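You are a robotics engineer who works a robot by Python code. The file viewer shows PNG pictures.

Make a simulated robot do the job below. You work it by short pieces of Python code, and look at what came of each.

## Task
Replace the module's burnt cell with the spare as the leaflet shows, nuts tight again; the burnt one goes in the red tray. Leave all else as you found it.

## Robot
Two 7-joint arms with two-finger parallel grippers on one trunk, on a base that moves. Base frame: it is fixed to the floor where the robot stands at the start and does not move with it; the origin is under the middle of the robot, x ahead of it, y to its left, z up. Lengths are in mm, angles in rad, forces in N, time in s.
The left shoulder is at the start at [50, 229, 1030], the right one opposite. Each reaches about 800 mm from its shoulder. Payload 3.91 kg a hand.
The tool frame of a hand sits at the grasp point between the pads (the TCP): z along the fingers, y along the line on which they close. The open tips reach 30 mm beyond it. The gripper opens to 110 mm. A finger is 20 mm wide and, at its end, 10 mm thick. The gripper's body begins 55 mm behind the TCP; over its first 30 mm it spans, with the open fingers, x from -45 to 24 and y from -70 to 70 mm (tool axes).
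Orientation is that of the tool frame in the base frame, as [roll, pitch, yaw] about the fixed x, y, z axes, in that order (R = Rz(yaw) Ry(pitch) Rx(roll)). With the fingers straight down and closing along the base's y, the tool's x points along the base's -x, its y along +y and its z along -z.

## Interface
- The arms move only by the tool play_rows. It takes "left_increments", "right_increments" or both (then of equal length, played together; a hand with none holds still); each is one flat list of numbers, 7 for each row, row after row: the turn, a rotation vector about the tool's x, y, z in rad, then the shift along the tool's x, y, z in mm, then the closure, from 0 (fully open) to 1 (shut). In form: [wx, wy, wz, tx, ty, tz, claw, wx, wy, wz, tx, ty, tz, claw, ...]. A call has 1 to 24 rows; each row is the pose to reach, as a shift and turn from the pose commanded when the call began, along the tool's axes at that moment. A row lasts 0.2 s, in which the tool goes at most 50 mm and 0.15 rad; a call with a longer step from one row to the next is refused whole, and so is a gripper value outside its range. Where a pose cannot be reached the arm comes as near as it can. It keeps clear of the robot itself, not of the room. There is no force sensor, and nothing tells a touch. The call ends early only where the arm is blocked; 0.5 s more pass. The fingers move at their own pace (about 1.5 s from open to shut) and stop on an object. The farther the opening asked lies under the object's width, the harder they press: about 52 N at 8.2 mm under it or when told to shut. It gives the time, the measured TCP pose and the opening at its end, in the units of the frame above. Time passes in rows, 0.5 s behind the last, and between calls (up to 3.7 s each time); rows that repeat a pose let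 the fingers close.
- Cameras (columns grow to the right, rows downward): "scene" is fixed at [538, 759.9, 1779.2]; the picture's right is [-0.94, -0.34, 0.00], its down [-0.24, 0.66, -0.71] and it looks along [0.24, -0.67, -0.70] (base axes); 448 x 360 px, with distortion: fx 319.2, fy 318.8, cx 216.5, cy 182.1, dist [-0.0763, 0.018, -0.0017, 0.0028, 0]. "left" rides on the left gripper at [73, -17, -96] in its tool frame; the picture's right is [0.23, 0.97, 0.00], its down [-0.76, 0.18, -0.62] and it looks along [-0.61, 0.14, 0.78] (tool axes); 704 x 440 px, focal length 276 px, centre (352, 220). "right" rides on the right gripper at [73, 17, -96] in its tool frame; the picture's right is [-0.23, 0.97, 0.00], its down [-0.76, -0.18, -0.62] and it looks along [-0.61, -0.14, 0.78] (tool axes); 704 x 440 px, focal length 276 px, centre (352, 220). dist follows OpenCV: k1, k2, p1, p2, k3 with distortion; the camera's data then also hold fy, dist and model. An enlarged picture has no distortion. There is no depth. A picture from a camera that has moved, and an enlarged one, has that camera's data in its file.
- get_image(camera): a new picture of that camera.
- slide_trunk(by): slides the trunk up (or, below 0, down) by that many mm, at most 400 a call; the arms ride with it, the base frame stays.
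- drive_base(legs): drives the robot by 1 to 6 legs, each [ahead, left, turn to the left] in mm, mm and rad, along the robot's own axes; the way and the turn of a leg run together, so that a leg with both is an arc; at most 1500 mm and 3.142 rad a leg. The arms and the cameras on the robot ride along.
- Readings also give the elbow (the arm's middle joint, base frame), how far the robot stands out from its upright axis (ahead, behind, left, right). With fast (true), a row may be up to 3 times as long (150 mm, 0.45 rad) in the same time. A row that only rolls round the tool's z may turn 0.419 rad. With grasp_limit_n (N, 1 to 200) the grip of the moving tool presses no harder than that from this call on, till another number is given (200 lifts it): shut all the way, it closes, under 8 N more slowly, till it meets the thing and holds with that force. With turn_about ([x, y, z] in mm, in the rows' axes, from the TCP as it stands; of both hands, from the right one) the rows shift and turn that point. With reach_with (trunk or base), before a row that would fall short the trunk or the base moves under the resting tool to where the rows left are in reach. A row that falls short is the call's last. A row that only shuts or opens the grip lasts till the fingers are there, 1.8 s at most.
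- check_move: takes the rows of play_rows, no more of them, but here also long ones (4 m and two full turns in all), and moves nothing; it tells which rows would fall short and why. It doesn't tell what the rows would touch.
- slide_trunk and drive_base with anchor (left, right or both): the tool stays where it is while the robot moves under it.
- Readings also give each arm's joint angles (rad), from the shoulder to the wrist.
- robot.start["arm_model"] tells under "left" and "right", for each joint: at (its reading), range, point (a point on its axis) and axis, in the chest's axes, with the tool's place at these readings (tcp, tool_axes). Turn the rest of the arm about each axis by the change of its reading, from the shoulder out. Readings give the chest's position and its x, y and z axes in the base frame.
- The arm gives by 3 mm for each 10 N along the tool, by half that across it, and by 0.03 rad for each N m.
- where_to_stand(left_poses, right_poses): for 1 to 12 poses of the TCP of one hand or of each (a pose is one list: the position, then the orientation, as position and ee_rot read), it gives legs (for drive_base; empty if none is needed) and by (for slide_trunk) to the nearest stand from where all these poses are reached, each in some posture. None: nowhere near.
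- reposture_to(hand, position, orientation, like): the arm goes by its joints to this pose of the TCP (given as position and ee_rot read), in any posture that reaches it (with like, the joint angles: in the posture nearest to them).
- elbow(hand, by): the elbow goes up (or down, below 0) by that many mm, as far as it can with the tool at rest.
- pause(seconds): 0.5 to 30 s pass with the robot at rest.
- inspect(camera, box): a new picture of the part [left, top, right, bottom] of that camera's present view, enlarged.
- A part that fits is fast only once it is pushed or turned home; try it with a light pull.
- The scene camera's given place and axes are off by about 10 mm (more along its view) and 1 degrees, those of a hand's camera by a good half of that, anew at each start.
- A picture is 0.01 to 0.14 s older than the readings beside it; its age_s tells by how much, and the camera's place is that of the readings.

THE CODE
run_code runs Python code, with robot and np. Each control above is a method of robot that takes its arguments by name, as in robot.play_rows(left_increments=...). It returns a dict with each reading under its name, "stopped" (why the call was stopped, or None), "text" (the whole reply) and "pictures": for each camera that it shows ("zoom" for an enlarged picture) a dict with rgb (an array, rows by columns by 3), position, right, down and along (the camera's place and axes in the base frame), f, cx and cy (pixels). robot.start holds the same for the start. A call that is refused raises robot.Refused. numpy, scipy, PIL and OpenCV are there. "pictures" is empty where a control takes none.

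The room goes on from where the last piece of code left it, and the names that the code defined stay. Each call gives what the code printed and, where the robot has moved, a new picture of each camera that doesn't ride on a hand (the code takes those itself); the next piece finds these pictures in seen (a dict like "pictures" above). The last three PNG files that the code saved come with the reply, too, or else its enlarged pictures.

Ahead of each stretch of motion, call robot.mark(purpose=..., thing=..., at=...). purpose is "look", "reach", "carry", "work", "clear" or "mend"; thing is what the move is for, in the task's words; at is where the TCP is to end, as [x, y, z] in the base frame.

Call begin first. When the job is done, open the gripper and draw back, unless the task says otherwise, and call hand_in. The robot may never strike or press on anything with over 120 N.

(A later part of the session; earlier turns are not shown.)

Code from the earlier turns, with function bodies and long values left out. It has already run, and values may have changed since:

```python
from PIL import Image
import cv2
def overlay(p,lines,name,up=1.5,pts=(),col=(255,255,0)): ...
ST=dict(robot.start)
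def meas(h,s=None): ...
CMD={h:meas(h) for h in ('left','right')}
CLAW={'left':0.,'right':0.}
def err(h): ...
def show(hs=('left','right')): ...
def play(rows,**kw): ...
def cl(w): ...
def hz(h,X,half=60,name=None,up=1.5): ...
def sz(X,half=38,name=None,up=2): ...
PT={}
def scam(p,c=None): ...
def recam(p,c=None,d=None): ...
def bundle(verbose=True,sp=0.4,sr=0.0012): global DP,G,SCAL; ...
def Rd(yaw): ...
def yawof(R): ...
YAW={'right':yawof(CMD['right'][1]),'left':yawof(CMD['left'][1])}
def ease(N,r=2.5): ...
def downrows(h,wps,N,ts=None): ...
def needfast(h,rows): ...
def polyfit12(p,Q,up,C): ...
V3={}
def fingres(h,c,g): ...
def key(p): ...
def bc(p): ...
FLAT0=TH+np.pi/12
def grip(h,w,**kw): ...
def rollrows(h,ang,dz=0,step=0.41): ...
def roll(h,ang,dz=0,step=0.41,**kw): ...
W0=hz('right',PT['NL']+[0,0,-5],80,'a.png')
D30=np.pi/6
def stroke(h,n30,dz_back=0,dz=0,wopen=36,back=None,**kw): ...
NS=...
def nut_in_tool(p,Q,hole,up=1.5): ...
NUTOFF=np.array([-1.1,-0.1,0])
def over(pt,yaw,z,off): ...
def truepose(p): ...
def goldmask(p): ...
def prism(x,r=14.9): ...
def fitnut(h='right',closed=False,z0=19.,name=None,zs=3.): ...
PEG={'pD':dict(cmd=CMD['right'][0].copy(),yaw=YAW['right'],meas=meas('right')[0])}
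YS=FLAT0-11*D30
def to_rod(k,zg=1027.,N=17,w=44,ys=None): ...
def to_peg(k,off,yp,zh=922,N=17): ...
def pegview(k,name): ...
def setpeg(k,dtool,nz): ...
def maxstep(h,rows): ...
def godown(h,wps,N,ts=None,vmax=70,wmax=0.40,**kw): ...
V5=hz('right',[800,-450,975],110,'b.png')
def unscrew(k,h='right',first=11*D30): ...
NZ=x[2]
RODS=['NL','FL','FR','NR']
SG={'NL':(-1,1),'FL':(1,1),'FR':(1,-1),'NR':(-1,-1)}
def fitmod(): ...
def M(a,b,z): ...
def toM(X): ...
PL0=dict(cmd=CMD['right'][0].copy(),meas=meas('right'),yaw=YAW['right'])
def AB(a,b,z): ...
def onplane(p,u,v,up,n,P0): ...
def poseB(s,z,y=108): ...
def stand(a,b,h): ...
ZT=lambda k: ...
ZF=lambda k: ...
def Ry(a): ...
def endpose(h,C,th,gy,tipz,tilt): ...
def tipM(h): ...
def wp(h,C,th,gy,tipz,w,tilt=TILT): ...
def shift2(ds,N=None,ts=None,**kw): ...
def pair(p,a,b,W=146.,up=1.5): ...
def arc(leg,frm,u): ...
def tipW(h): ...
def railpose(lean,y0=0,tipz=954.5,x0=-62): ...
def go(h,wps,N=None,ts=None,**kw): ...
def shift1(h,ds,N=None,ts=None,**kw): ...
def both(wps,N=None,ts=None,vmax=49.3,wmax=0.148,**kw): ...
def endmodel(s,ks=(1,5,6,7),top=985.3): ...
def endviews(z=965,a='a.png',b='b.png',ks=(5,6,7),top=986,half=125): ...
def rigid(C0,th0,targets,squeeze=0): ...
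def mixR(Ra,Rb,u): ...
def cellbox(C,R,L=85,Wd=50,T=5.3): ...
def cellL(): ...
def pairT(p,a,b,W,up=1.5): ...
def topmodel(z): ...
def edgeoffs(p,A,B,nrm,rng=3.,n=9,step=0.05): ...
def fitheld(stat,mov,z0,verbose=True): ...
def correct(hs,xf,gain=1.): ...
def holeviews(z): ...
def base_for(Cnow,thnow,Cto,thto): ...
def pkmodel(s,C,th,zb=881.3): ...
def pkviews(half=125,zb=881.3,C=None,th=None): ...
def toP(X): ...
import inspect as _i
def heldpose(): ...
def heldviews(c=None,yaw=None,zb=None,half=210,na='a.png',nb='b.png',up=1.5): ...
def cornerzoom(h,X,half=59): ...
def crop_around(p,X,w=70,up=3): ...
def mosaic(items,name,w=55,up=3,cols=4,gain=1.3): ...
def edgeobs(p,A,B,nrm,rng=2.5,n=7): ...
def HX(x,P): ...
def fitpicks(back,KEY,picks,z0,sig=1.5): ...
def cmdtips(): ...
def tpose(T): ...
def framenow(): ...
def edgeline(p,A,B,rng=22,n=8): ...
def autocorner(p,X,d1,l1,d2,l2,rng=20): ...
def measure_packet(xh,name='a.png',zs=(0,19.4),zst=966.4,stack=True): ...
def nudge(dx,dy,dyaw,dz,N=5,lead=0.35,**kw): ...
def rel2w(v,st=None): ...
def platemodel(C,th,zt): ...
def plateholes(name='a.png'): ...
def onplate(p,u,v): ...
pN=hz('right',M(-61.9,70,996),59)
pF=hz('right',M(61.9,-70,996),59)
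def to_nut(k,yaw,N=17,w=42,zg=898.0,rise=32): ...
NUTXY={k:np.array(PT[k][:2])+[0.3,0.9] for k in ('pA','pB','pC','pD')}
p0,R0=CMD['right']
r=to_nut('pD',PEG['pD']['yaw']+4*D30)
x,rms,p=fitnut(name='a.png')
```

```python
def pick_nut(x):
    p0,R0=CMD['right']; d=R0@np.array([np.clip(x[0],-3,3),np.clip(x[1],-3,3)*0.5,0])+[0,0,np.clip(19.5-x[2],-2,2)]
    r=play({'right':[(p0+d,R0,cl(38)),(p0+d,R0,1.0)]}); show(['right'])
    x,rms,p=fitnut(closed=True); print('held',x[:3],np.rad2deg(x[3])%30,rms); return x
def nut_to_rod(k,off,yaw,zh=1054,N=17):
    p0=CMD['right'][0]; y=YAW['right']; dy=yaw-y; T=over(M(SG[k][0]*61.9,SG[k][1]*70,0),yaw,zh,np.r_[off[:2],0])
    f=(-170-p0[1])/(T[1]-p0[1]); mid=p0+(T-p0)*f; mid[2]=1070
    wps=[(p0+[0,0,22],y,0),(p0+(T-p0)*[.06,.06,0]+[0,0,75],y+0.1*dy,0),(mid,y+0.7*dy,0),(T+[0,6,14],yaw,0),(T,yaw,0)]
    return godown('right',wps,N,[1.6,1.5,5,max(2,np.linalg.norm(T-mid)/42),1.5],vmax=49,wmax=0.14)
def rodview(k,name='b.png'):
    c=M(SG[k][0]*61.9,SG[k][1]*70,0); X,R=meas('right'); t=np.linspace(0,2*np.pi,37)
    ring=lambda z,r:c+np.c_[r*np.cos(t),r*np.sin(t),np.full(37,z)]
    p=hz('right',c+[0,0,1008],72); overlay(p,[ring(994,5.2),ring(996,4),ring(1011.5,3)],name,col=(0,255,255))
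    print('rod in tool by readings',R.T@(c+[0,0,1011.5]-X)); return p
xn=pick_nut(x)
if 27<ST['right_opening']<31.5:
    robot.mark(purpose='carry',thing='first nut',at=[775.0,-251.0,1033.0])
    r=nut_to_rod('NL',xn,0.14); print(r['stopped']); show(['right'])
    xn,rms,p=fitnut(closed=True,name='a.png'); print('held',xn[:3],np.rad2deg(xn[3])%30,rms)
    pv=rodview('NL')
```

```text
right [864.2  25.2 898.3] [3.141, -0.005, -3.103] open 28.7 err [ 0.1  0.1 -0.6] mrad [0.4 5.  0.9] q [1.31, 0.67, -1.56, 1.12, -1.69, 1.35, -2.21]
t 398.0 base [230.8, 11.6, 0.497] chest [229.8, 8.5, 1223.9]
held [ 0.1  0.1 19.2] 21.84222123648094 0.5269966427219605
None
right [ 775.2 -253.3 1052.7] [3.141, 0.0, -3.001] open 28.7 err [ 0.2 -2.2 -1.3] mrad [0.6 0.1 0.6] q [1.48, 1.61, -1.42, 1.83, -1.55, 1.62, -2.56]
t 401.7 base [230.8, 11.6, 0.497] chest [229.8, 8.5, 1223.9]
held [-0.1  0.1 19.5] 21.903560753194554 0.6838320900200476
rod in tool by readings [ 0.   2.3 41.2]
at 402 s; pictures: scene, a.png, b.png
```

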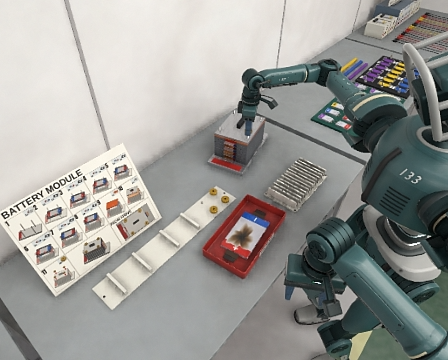

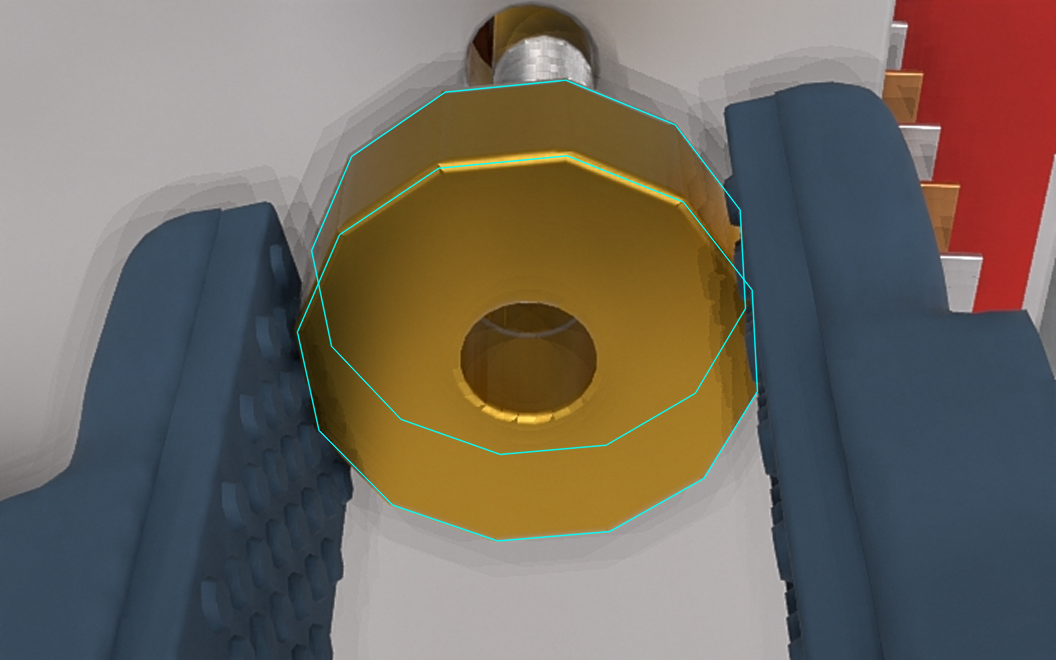

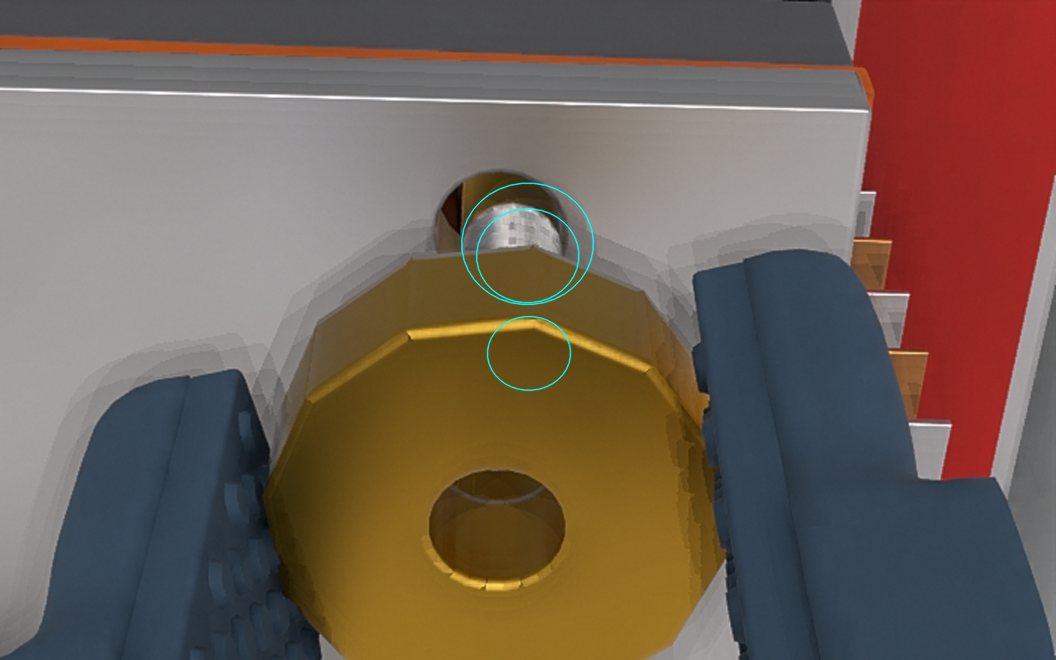

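```python
def nut_down(dtool,z1=1040.,z2=1031.):
    p0,R0=CMD['right']; d=R0@np.array([dtool[0],dtool[1],0]); y=YAW['right']
    r=godown('right',[(p0+d+[0,0,-5],y,0),(np.r_[(p0+d)[:2],z1],y,0)],5,[1,1.6]); show(['right'])
    if r['stopped'] or err('right')[0][2]>2: return False
    r=godown('right',[(np.r_[(p0+d)[:2],z2],y,0)],4); show(['right']); return not r['stopped']
robot.mark(purpose='carry',thing='first nut',at=[775.0,-251.0,1033.0])
ok=nut_down([0.6,0.0]); print(ok)
xn,rms,p=fitnut(closed=True,name='a.png'); print('held',xn[:3],np.rad2deg(xn[3])%30,rms,'nut top z',meas('right')[0][2]-xn[2])
ps=sz(M(-61.9,70,1000),38,'b.png')
```

```text
right [ 773.5 -250.2 1039.5] [3.139, 0.0, -3.001] open 28.7 err [-0.9  1.  -0.5] mrad [2.6 0.4 0.6] q [1.46, 1.61, -1.44, 1.84, -1.56, 1.58, -2.55]
t 402.9 base [230.8, 11.6, 0.497] chest [229.8, 8.7, 1223.9]
right [ 774.6 -250.2 1031.9] [3.139, 0.001, -3.001] open 28.7 err [0.2 1.  0.9] mrad [ 2.7 -0.6  0.6] q [1.44, 1.61, -1.45, 1.84, -1.57, 1.56, -2.55]
t 403.9 base [230.8, 11.6, 0.497] chest [228.2, 9.6, 1225.1]
True
held [ 0.9 -0.2 18.2] 20.88281002953805 8.262146302096049 nut top z 1013.6652150959452
at 404 s; pictures: scene, a.png, b.png
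```

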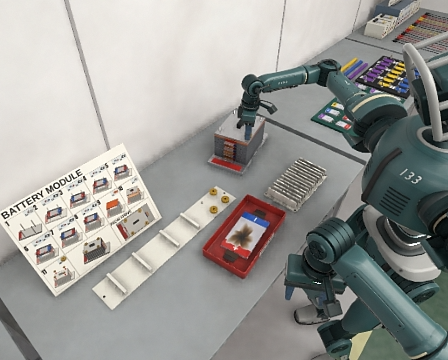

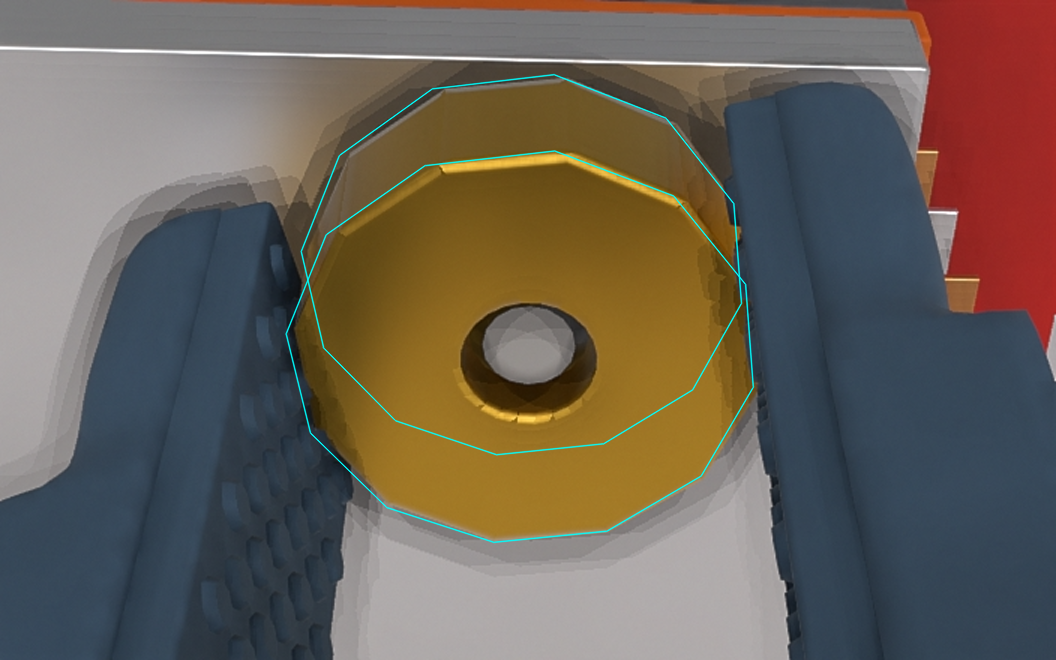

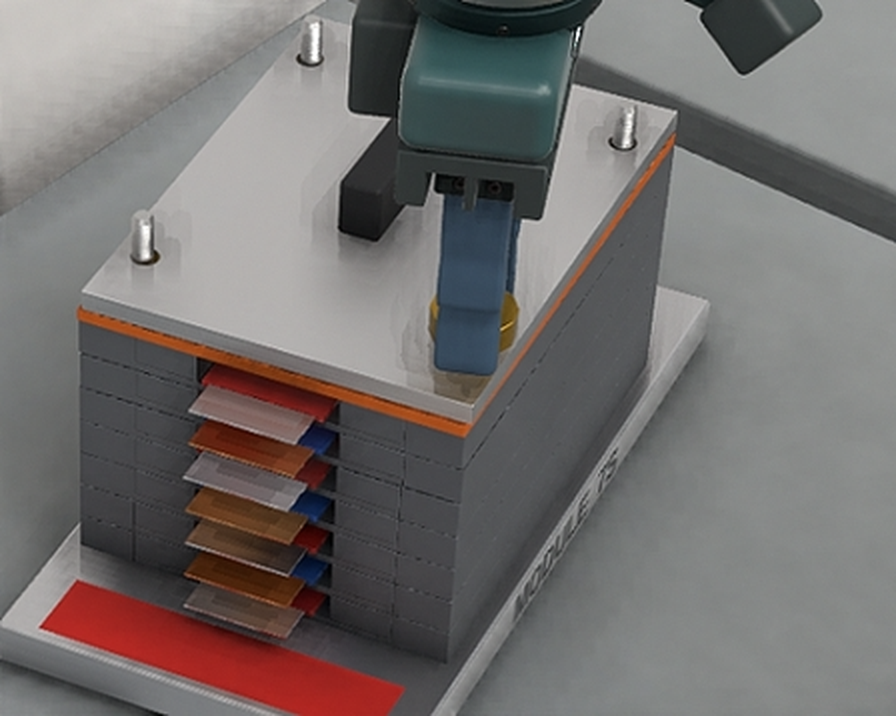

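```python
robot.mark(purpose='work',thing='first nut',at=[775.0,-251.0,1027.5])
def nutzoom(name='a.png'):
    X,R=meas('right'); return hz('right',X+R@[0,0,23],72,name)
r=roll('right',-11*D30,-1.9); print(r['stopped']); show(['right'])
p1_=nutzoom('a.png')
```

```text
None
right [ 778.2 -248.4 1029.4] [-3.141, 0.014, -2.475] open 26.8 err [3.8 2.8 0.3] mrad [  8.2 -11.4   3. ] q [-0.34, 2.39, -0.41, 1.84, -0.72, 0.75, 2.83]
t 409.9 base [230.8, 11.6, 0.497] chest [228.6, 8.7, 1224.6]
at 410 s; pictures: scene, a.png
```

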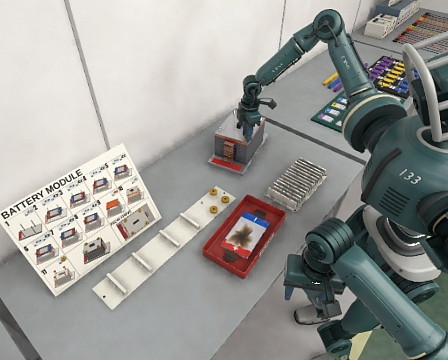

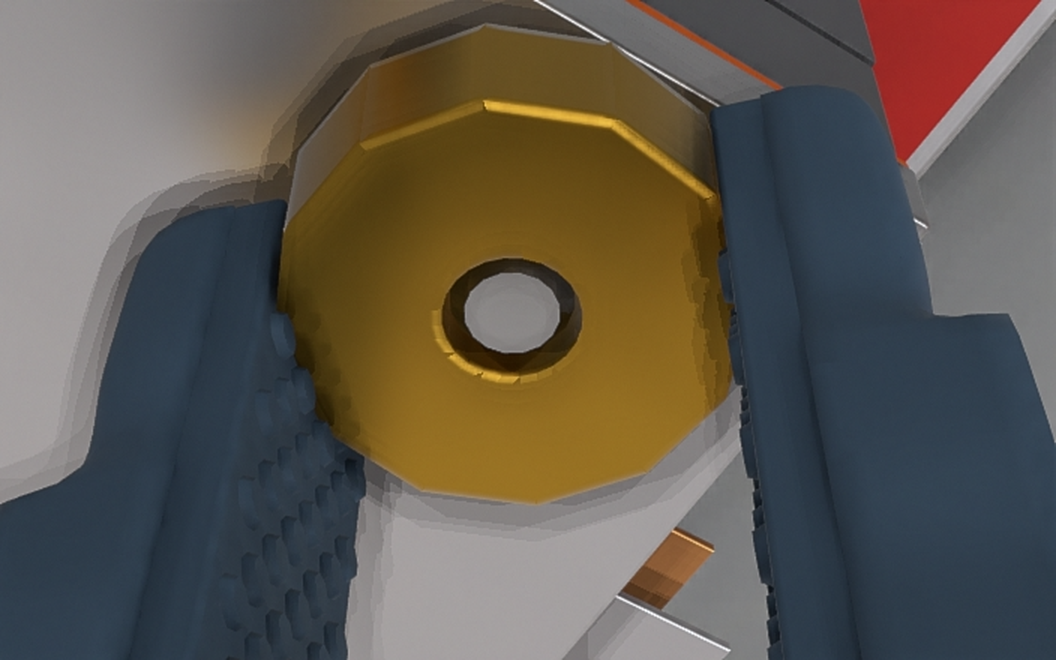

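```python
print(ST["right joints allow a turn about the tool's z of"], ST['right_elbow'])
am=robot.start['arm_model']['right']
print([ (j['range']) for j in (am['joints'] if isinstance(am,dict) and 'joints' in am else [])] or am)
print(r['text'])
ps=sz(M(0,0,990),38); pc=scam(ps)
overlay(pc,[[M(a*61.9,b*70,994),M(a*61.9,b*70,1011.5)] for a in(-1,1) for b in(-1,1)]+topmodel(994)[:1],'b.png',up=2,col=(0,255,255))
xn,rms,p=fitnut(closed=True,name='a.png'); X,R=meas('right'); print('held',xn[:3],np.rad2deg(xn[3])%30,rms,'nut',toM(X+R@xn[:3]))
```

```text
[0.349, -6.109] [566.1, -315.9, 1428.2]
{'at': [-0.04765, 2.34014, 0.73391, 1.72124, -0.64246, 1.91306, -2.49408], 'range': [[-1.15192, 2.96706], [-0.40143, 2.56563], [-2.56563, 2.56563], [0.03491, 2.51327], [-2.86234, 2.86234], [-2.00713, 2.00713], [-3.00197, 3.00197]], 'point': [[50.0, -164.6, 0.0], [50.0, -229.0, 0.0], [53.1, -295.8, 64.6], [75.6, -442.4, 224.3], [150.6, -400.6, 271.6], [303.8, -284.7, 340.2], [303.8, -284.7, 285.2]], 'axis': [[0.0, -1.0, 0.0], [-0.9989, 0.0, 0.0476], [0.0331, -0.7184, 0.6949], [-0.6436, 0.5166, 0.5647], [0.7511, 0.5683, 0.3361], [-0.6035, 0.7973, 0.0005], [0.0001, 0.0007, -1.0]], 'slides': [False, False, False, False, False, False, False], 'tcp': [303.8, -284.6, 150.2], 'tool_axes': [[-1.0, -0.0004, -0.0001], [-0.0004, 1.0, 0.0007], [0.0001, 0.0007, -1.0]]}
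time_s: 409.9
left_position: [471.1, 398.1, 1130.8]
left_ee_rot: [-3.142, 0.001, 1.724]
left_opening: 59.5
left_joint angles: [1.677, 0.962, -1.37, 2.005, -1.389, 1.803, 2.295]
left_elbow: [213.4, 540.4, 1249.0]
right_position: [778.2, -248.4, 1029.4]
right_ee_rot: [-3.141, 0.014, -2.475]
right_opening: 26.8
right_joint angles: [-0.335, 2.391, -0.408, 1.841, -0.724, 0.749, 2.833]
right_elbow: [566.1, -315.9, 1428.2]
right joints allow a turn about the tool's z of: [0.349, -6.109]
trunk travel left (down, up): [-444.0, 59.0]
robot x, y, heading: [230.8, 11.6, 0.497]
stands out: [461.0, 295.0, 537.0, 549.0]
chest position: [228.6, 8.7, 1224.6]
chest axes: [[0.8772, 0.4802, -0.0013], [-0.4802, 0.8772, -0.0002], [0.001, 0.0008, 1.0]]
held [ 4.6  0.  17.7] 6.713629433981154 2.9886198293413693 nut [ -61.9   70.  1011.6]
at 410 s; pictures: b.png, a.png
```

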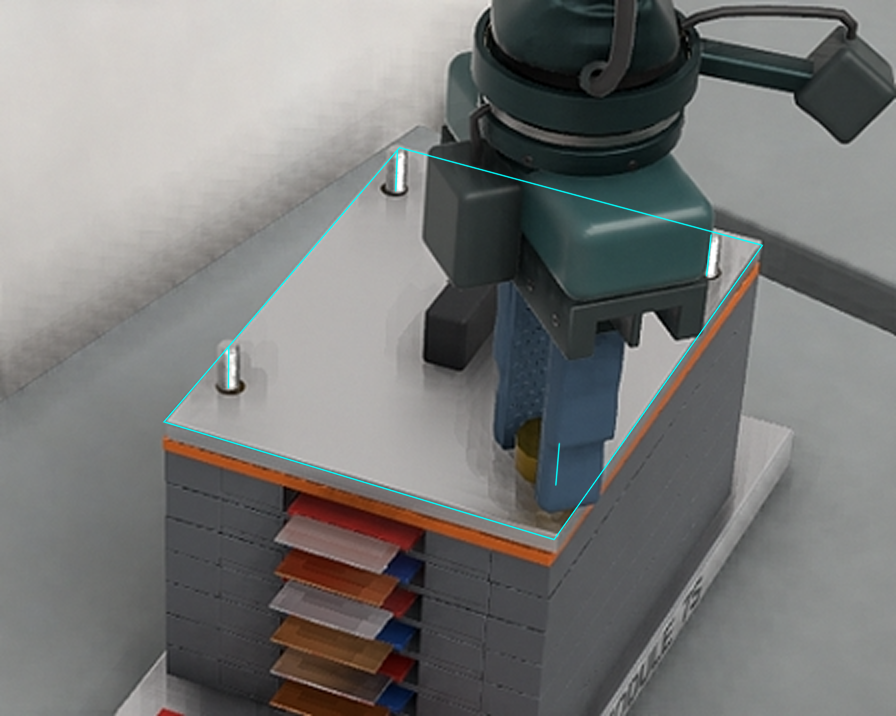

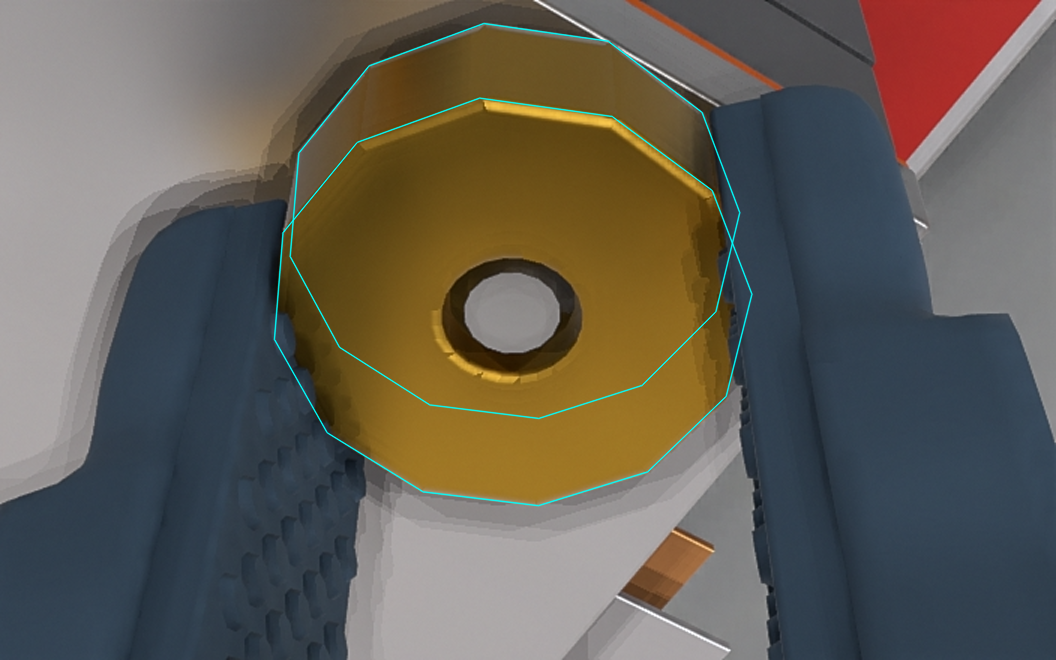

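```python
def status(tag=''):
    e,w=err('right'); print(tag,'t',ST['time_s'],'z',ST['right_position'][2],'open',ST['right_opening'],'err',np.round(e,1),'mrad',np.round(w*1000),'q1 %.2f q7 %.2f'%(ST['right_joint angles'][0],ST['right_joint angles'][6]),'elbow z',ST['right_elbow'][2],'yaw %.2f'%YAW['right'])
def regrip(back,dz=0,w=38):
    h='right'; p,R=CMD[h]; CLAW[h]=cl(w)
    rows=[(p,R,cl(w))]+rollrows(h,back,dz); rows+=[(rows[-1][0],rows[-1][1],1.0)]
    r=play({h:rows},**({'fast':True} if dz else {})); YAW[h]+=back; status('grip'); return r
def turn(ang,extra=0,**kw):
    r=roll('right',-ang,-1.25*ang/(2*np.pi)+extra,**kw); status('turn'); return r
robot.mark(purpose='work',thing='first nut',at=[775.0,-251.0,1027.5])
r=regrip(np.deg2rad(308.3),1.5,w=42)
xn,rms,p=fitnut(closed=True,name='a.png'); X,R=meas('right'); print('held',xn[:3],np.rad2deg(xn[3])%30,rms,'nut',toM(X+R@xn[:3]))
if not r['stopped'] and abs(err('right')[0]).max()<3:
    r=turn(10*D30)
    xn,rms,p=fitnut(closed=True,name='b.png'); X,R=meas('right'); print('held',xn[:3],np.rad2deg(xn[3])%30,rms,'nut',toM(X+R@xn[:3]))
```

```text
grip t 414.6 z 1029.0 open 26.9 err [-0.6  0.2 -1.6] mrad [-1.  0.  0.] q1 0.09 q7 -2.19 elbow z 1282.4 yaw -0.24
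held [ 1.   0.1 15.6] 22.3219411491211 15.372922723987053 nut [ -63.9   70.1 1013.4]
turn t 417.7 z 1028.9 open 26.8 err [ 0.2 -0.1 -0.7] mrad [-0. -0. -2.] q1 -0.31 q7 2.75 elbow z 1417.1 yaw -5.47
held [ 4.3 -0.6 11.3] 17.525768980955746 16.657772840873708 nut [ -64.2   65.9 1017.6]
at 418 s; pictures: scene, a.png, b.png
```

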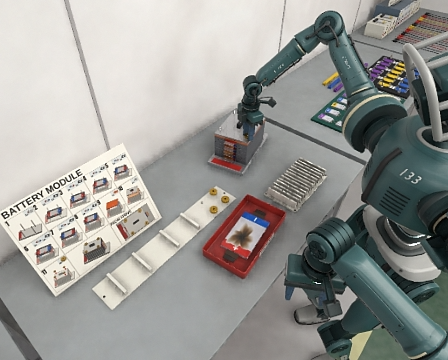

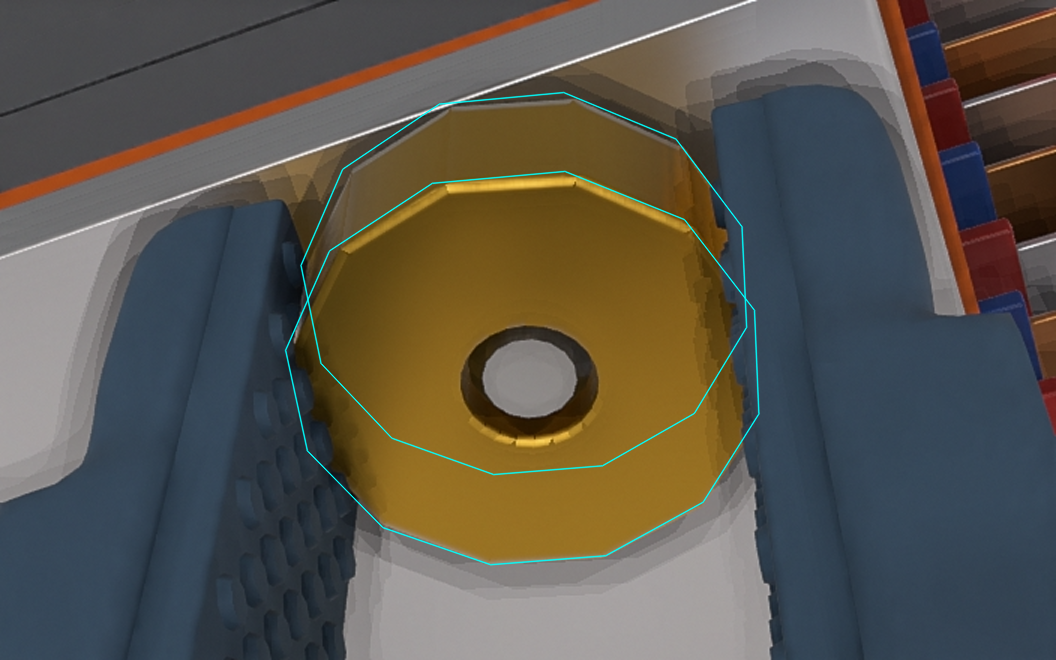

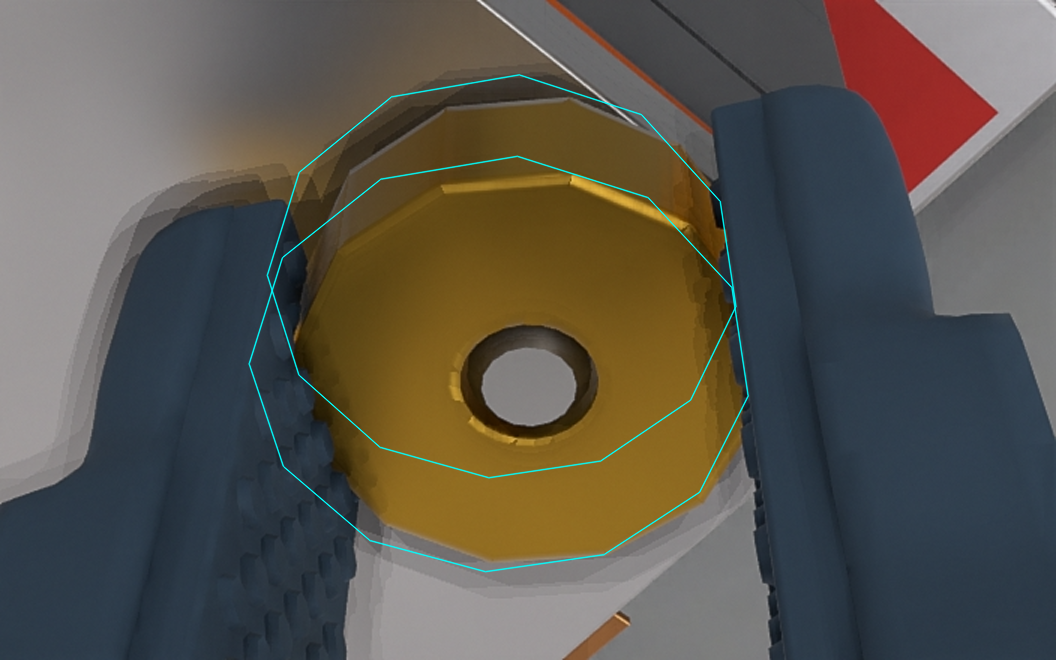

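```python
r=regrip(np.deg2rad(323),1.0,w=38)
if not r['stopped'] and abs(err('right')[0]).max()<3:
    r=turn(10*D30)
p1_=nutzoom('a.png')
Image.fromarray(cv2.resize(W0['rgb'],None,fx=1.5,fy=1.5,interpolation=cv2.INTER_CUBIC)).save('b.png'); print(W0['f'],p1_['f'])
Image.fromarray(cv2.resize(V5['rgb'],None,fx=1.5,fy=1.5,interpolation=cv2.INTER_CUBIC)).save('c.png'); print(V5['f'])
```

```text
grip t 421.8 z 1029.6 open 26.8 err [-0.7  1.  -1. ] mrad [ 2. -1.  2.] q1 0.12 q7 -2.59 elbow z 1277.9 yaw 0.16
turn t 424.9 z 1027.9 open 26.8 err [ 0.6 -0.3 -1.6] mrad [ 1.  2. -2.] q1 -0.27 q7 2.43 elbow z 1405.3 yaw -5.07
1213.7 1348.6
882.7
at 425 s; pictures: scene, a.png, b.png, c.png
```

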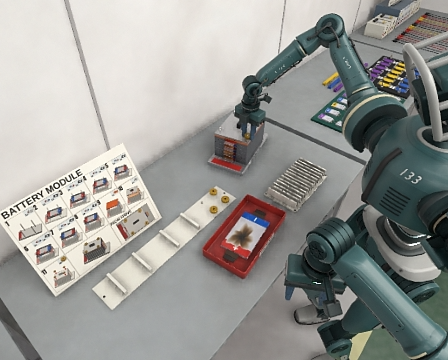

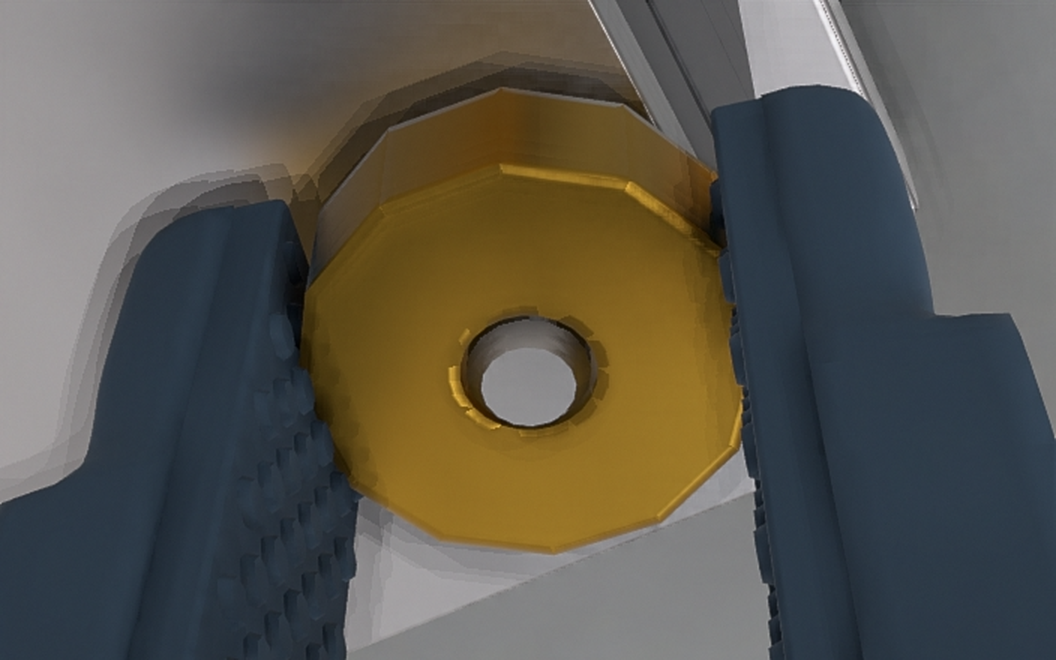

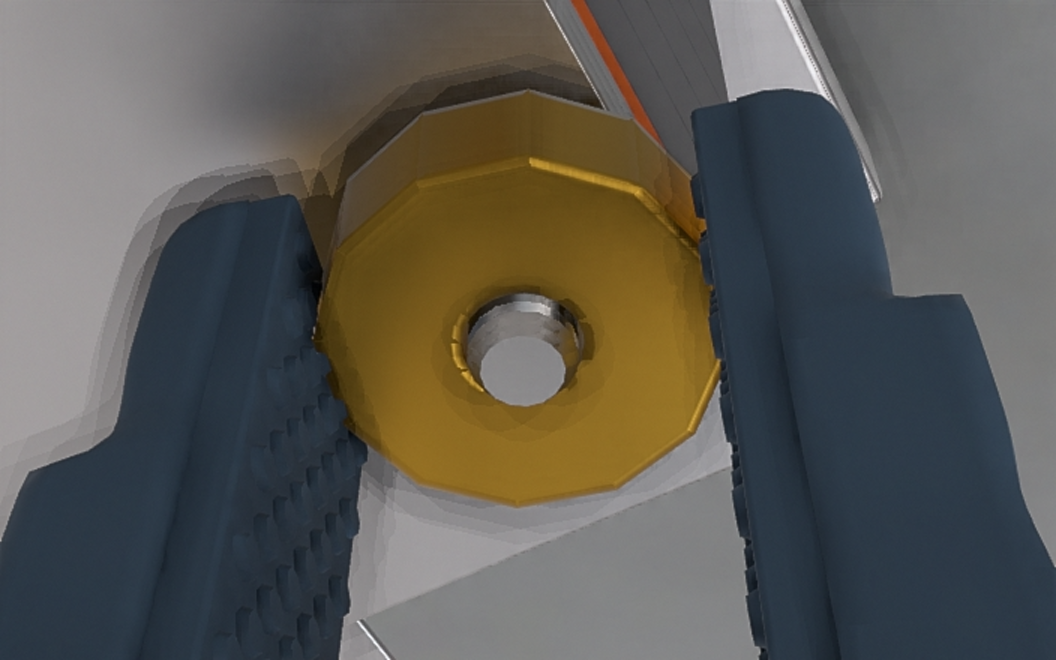

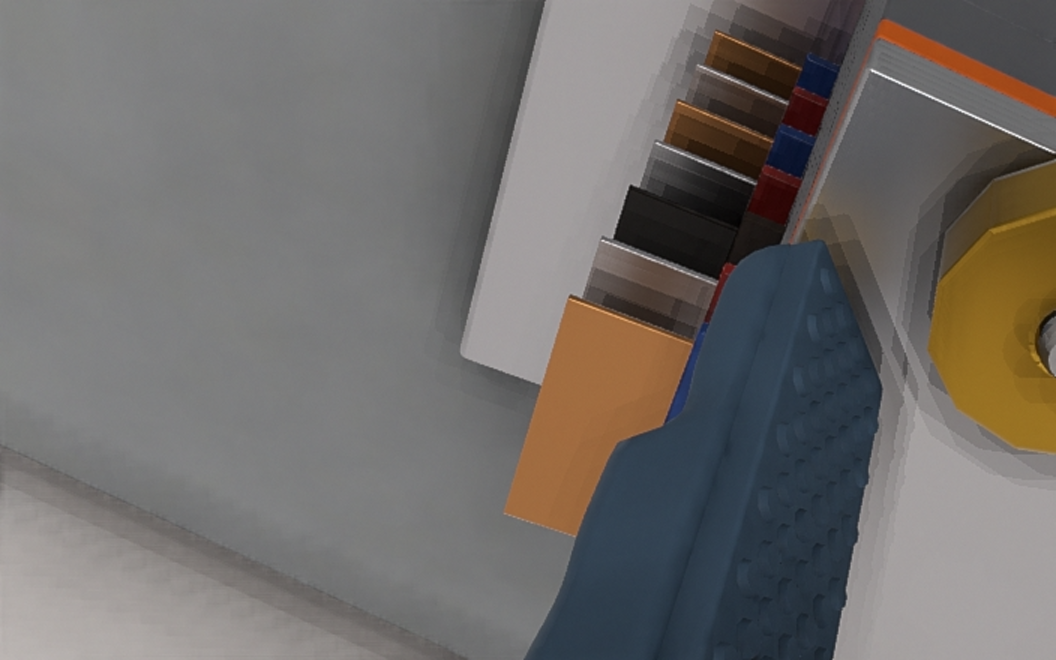

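```python
r=regrip(10*D30,0.5,w=38)
if not r['stopped'] and abs(err('right')[0]).max()<3:
    r=turn(10*D30)
    p1_=nutzoom('a.png')
    if not r['stopped'] and abs(err('right')[1][2])<0.012:
        r=regrip(9*D30,0,w=38); p2_=nutzoom('b.png')
        r=turn(4*D30)
        p3_=nutzoom('c.png')
```

```text
grip t 428.7 z 1028.3 open 28.5 err [ 0.8  0.5 -1.7] mrad [4. 5. 6.] q1 0.12 q7 -2.60 elbow z 1275.5 yaw 0.16
turn t 431.9 z 1028.3 open 28.5 err [ 0.2  0.9 -0.7] mrad [ 1.  1. -1.] q1 -0.25 q7 2.46 elbow z 1394.5 yaw -5.07
grip t 436.1 z 1028.6 open 28.5 err [ 1.1 -0.  -0.4] mrad [ 2. -3.  4.] q1 0.11 q7 -2.07 elbow z 1279.8 yaw -0.36
turn t 437.9 z 1028.2 open 28.5 err [ 0.6  0.1 -0.4] mrad [-0. -0.  1.] q1 -0.03 q7 0.01 elbow z 1312.6 yaw -2.46
at 438 s; pictures: scene, a.png, b.png, c.png
```

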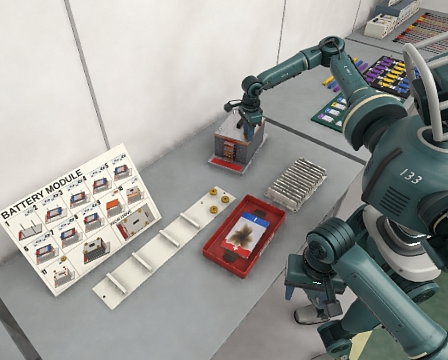

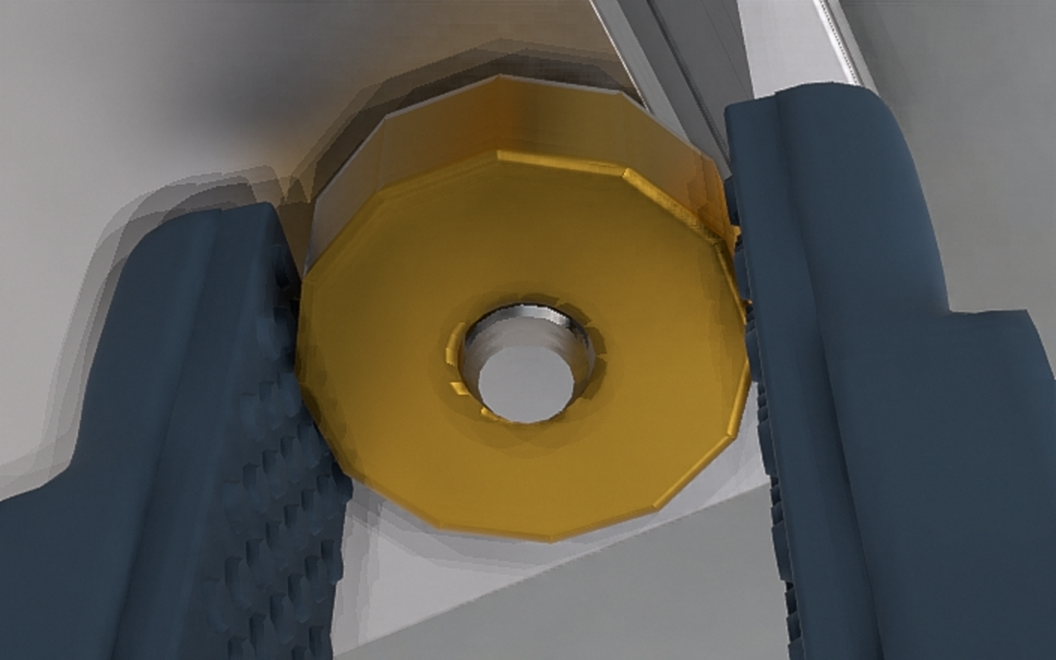

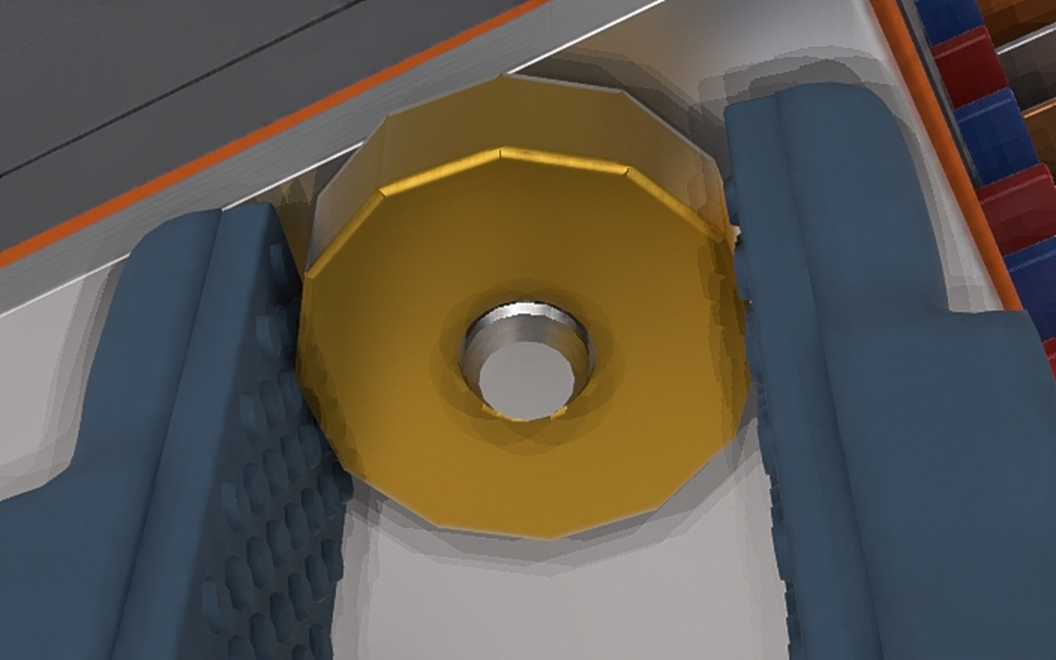

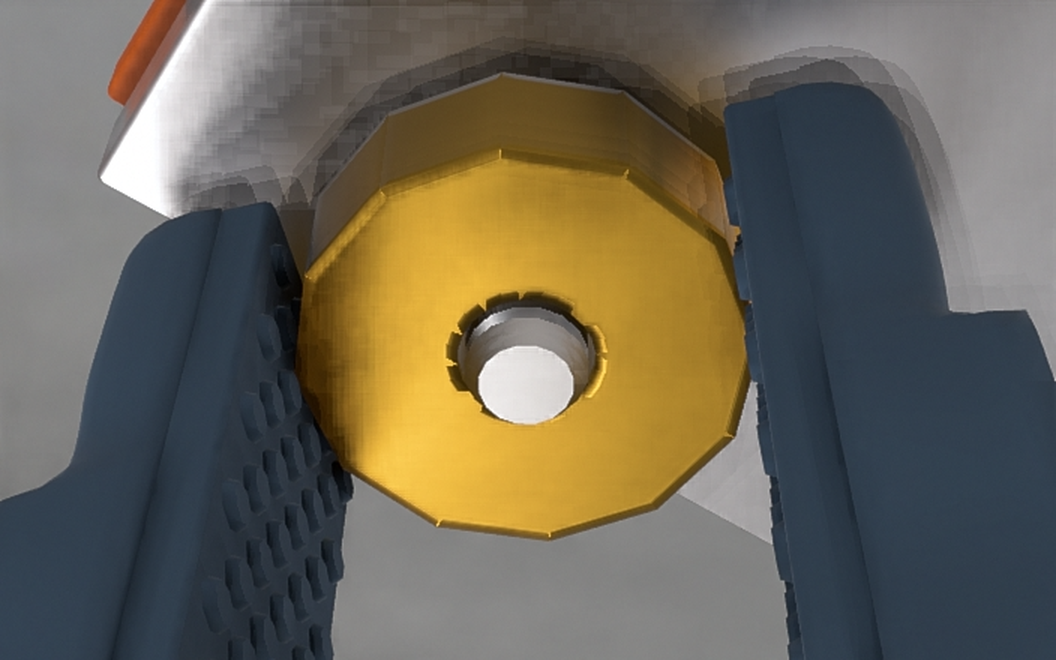

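```python
for i in range(4):
    r=turn(np.deg2rad(45))
    if r['stopped'] or abs(err('right')[1][2])>0.012: break
print(r['stopped'])
p3_=nutzoom('a.png')
```

```text
turn t 439.0 z 1028.1 open 28.5 err [ 0.6  0.3 -0.3] mrad [-1.  3.  3.] q1 -0.08 q7 0.77 elbow z 1333.8 yaw -3.24
turn t 440.1 z 1027.1 open 28.5 err [ 0.6 -0.3 -1.1] mrad [-0.  0.  7.] q1 -0.14 q7 1.51 elbow z 1358.9 yaw -4.03
turn t 441.2 z 1027.0 open 28.7 err [ 0.7 -0.6 -1.1] mrad [ 3. -3. 13.] q1 -0.20 q7 2.23 elbow z 1382.1 yaw -4.81
None
at 441 s; pictures: scene, a.png
```

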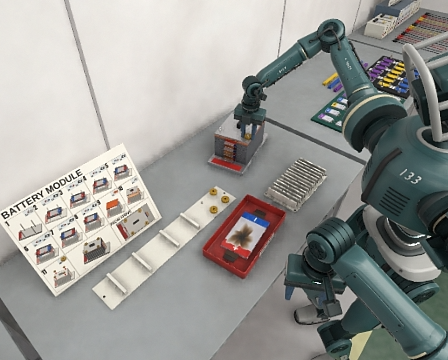

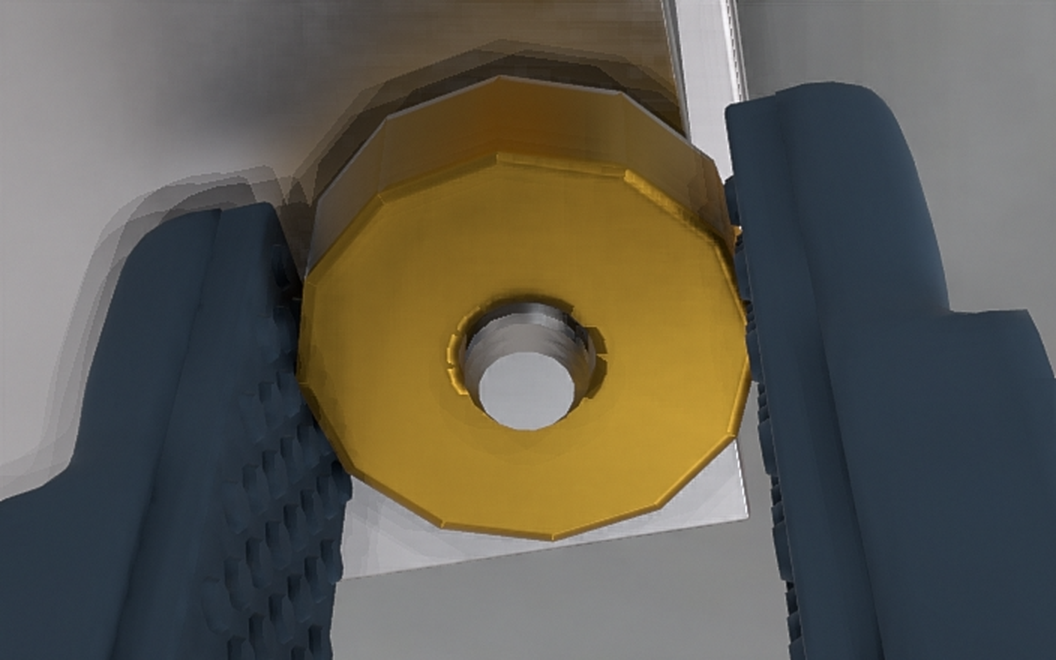

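```python
r=turn(np.deg2rad(25)); print(r['stopped'])
p4_=nutzoom('a.png')
Image.fromarray(cv2.resize(V3['NL']['rgb'],None,fx=1.5,fy=1.5,interpolation=cv2.INTER_CUBIC)).save('b.png'); print(V3['NL']['f'],V3['NL']['position'],V3['NL']['X'])
```

```text
turn t 442.1 z 1027.6 open 27.0 err [-0.2 -1.1 -0.4] mrad [ 1.  4. -7.] q1 -0.25 q7 2.63 elbow z 1395.2 yaw -5.25
None
1213.7 [ 733.8 -310.1 1121.6] [ 775.7 -250.2 1031.6]
at 442 s; pictures: scene, a.png, b.png
```

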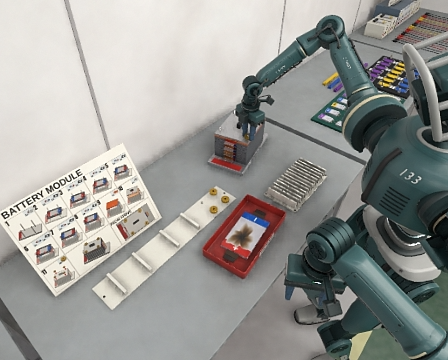

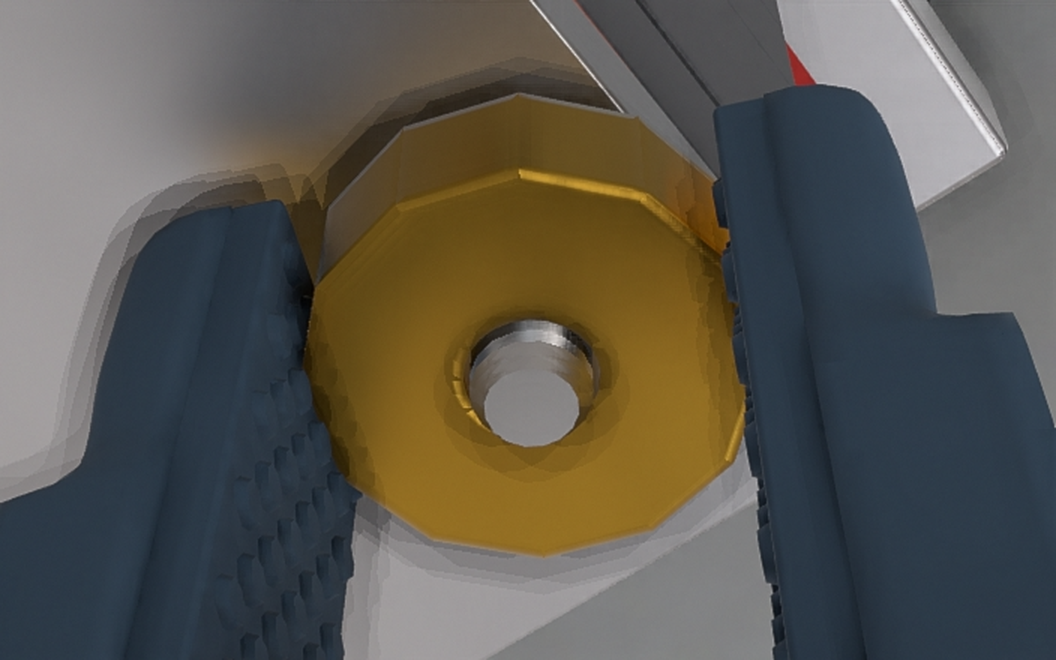

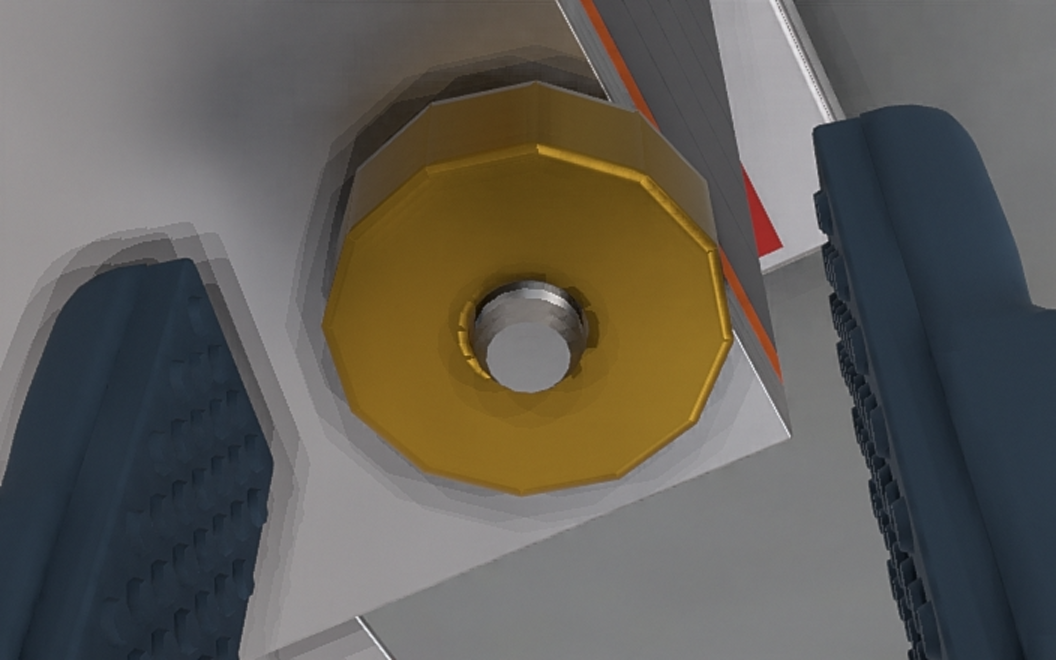

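```python
def to_nut(k,yaw,N=17,w=42,zg=898.8,rise=32):
    p0=CMD['right'][0]; y=YAW['right']; dy=yaw-y; T=np.r_[NUTXY[k],zg]
    f=(-170-p0[1])/(T[1]-p0[1]); mid=p0+(T-p0)*f; mid[2]=1072
    ts=[2.2,max(2.8,np.linalg.norm(mid-p0)/42),5,1.7,1.5]; cum=np.cumsum(ts)/sum(ts[:3]); 
    wps=[(p0+[0,0,rise],y+0.6*cum[0]*dy,w),(mid,y+0.92*cum[1]*dy,w),(T+[-2,-10,62],y+0.95*dy,w),(T+[0,0,18],yaw,w),(T,yaw,w)]
    return godown('right',wps,N,ts)
def release(w=42):
    p0,R0=CMD['right']; return play({'right':[(p0,R0,cl(w))]})
robot.mark(purpose='clear',thing='first nut',at=[775.0,-251.0,1060.0])
release()
robot.mark(purpose='reach',thing='second nut',at=[float(NUTXY['pA'][0]),float(NUTXY['pA'][1]),898.5])
r=to_nut('pA',PEG['pA']['yaw']+2*D30); print(r['stopped']); status()
x,rms,p=fitnut(name='a.png'); print(x,rms,np.rad2deg(x[3])%30)
ps=sz(M(0,0,990),38,'b.png')
```

```text
None
 t 450.2 z 896.9 open 42.2 err [-0.3  1.5 -1.9] mrad [-4.  0.  3.] q1 1.09 q7 -1.61 elbow z 1134.6 yaw -0.35
[-0.6 -0.5 19.6 -0.1] 1.3454401255658484 22.722955787760576
at 450 s; pictures: scene, a.png, b.png
```

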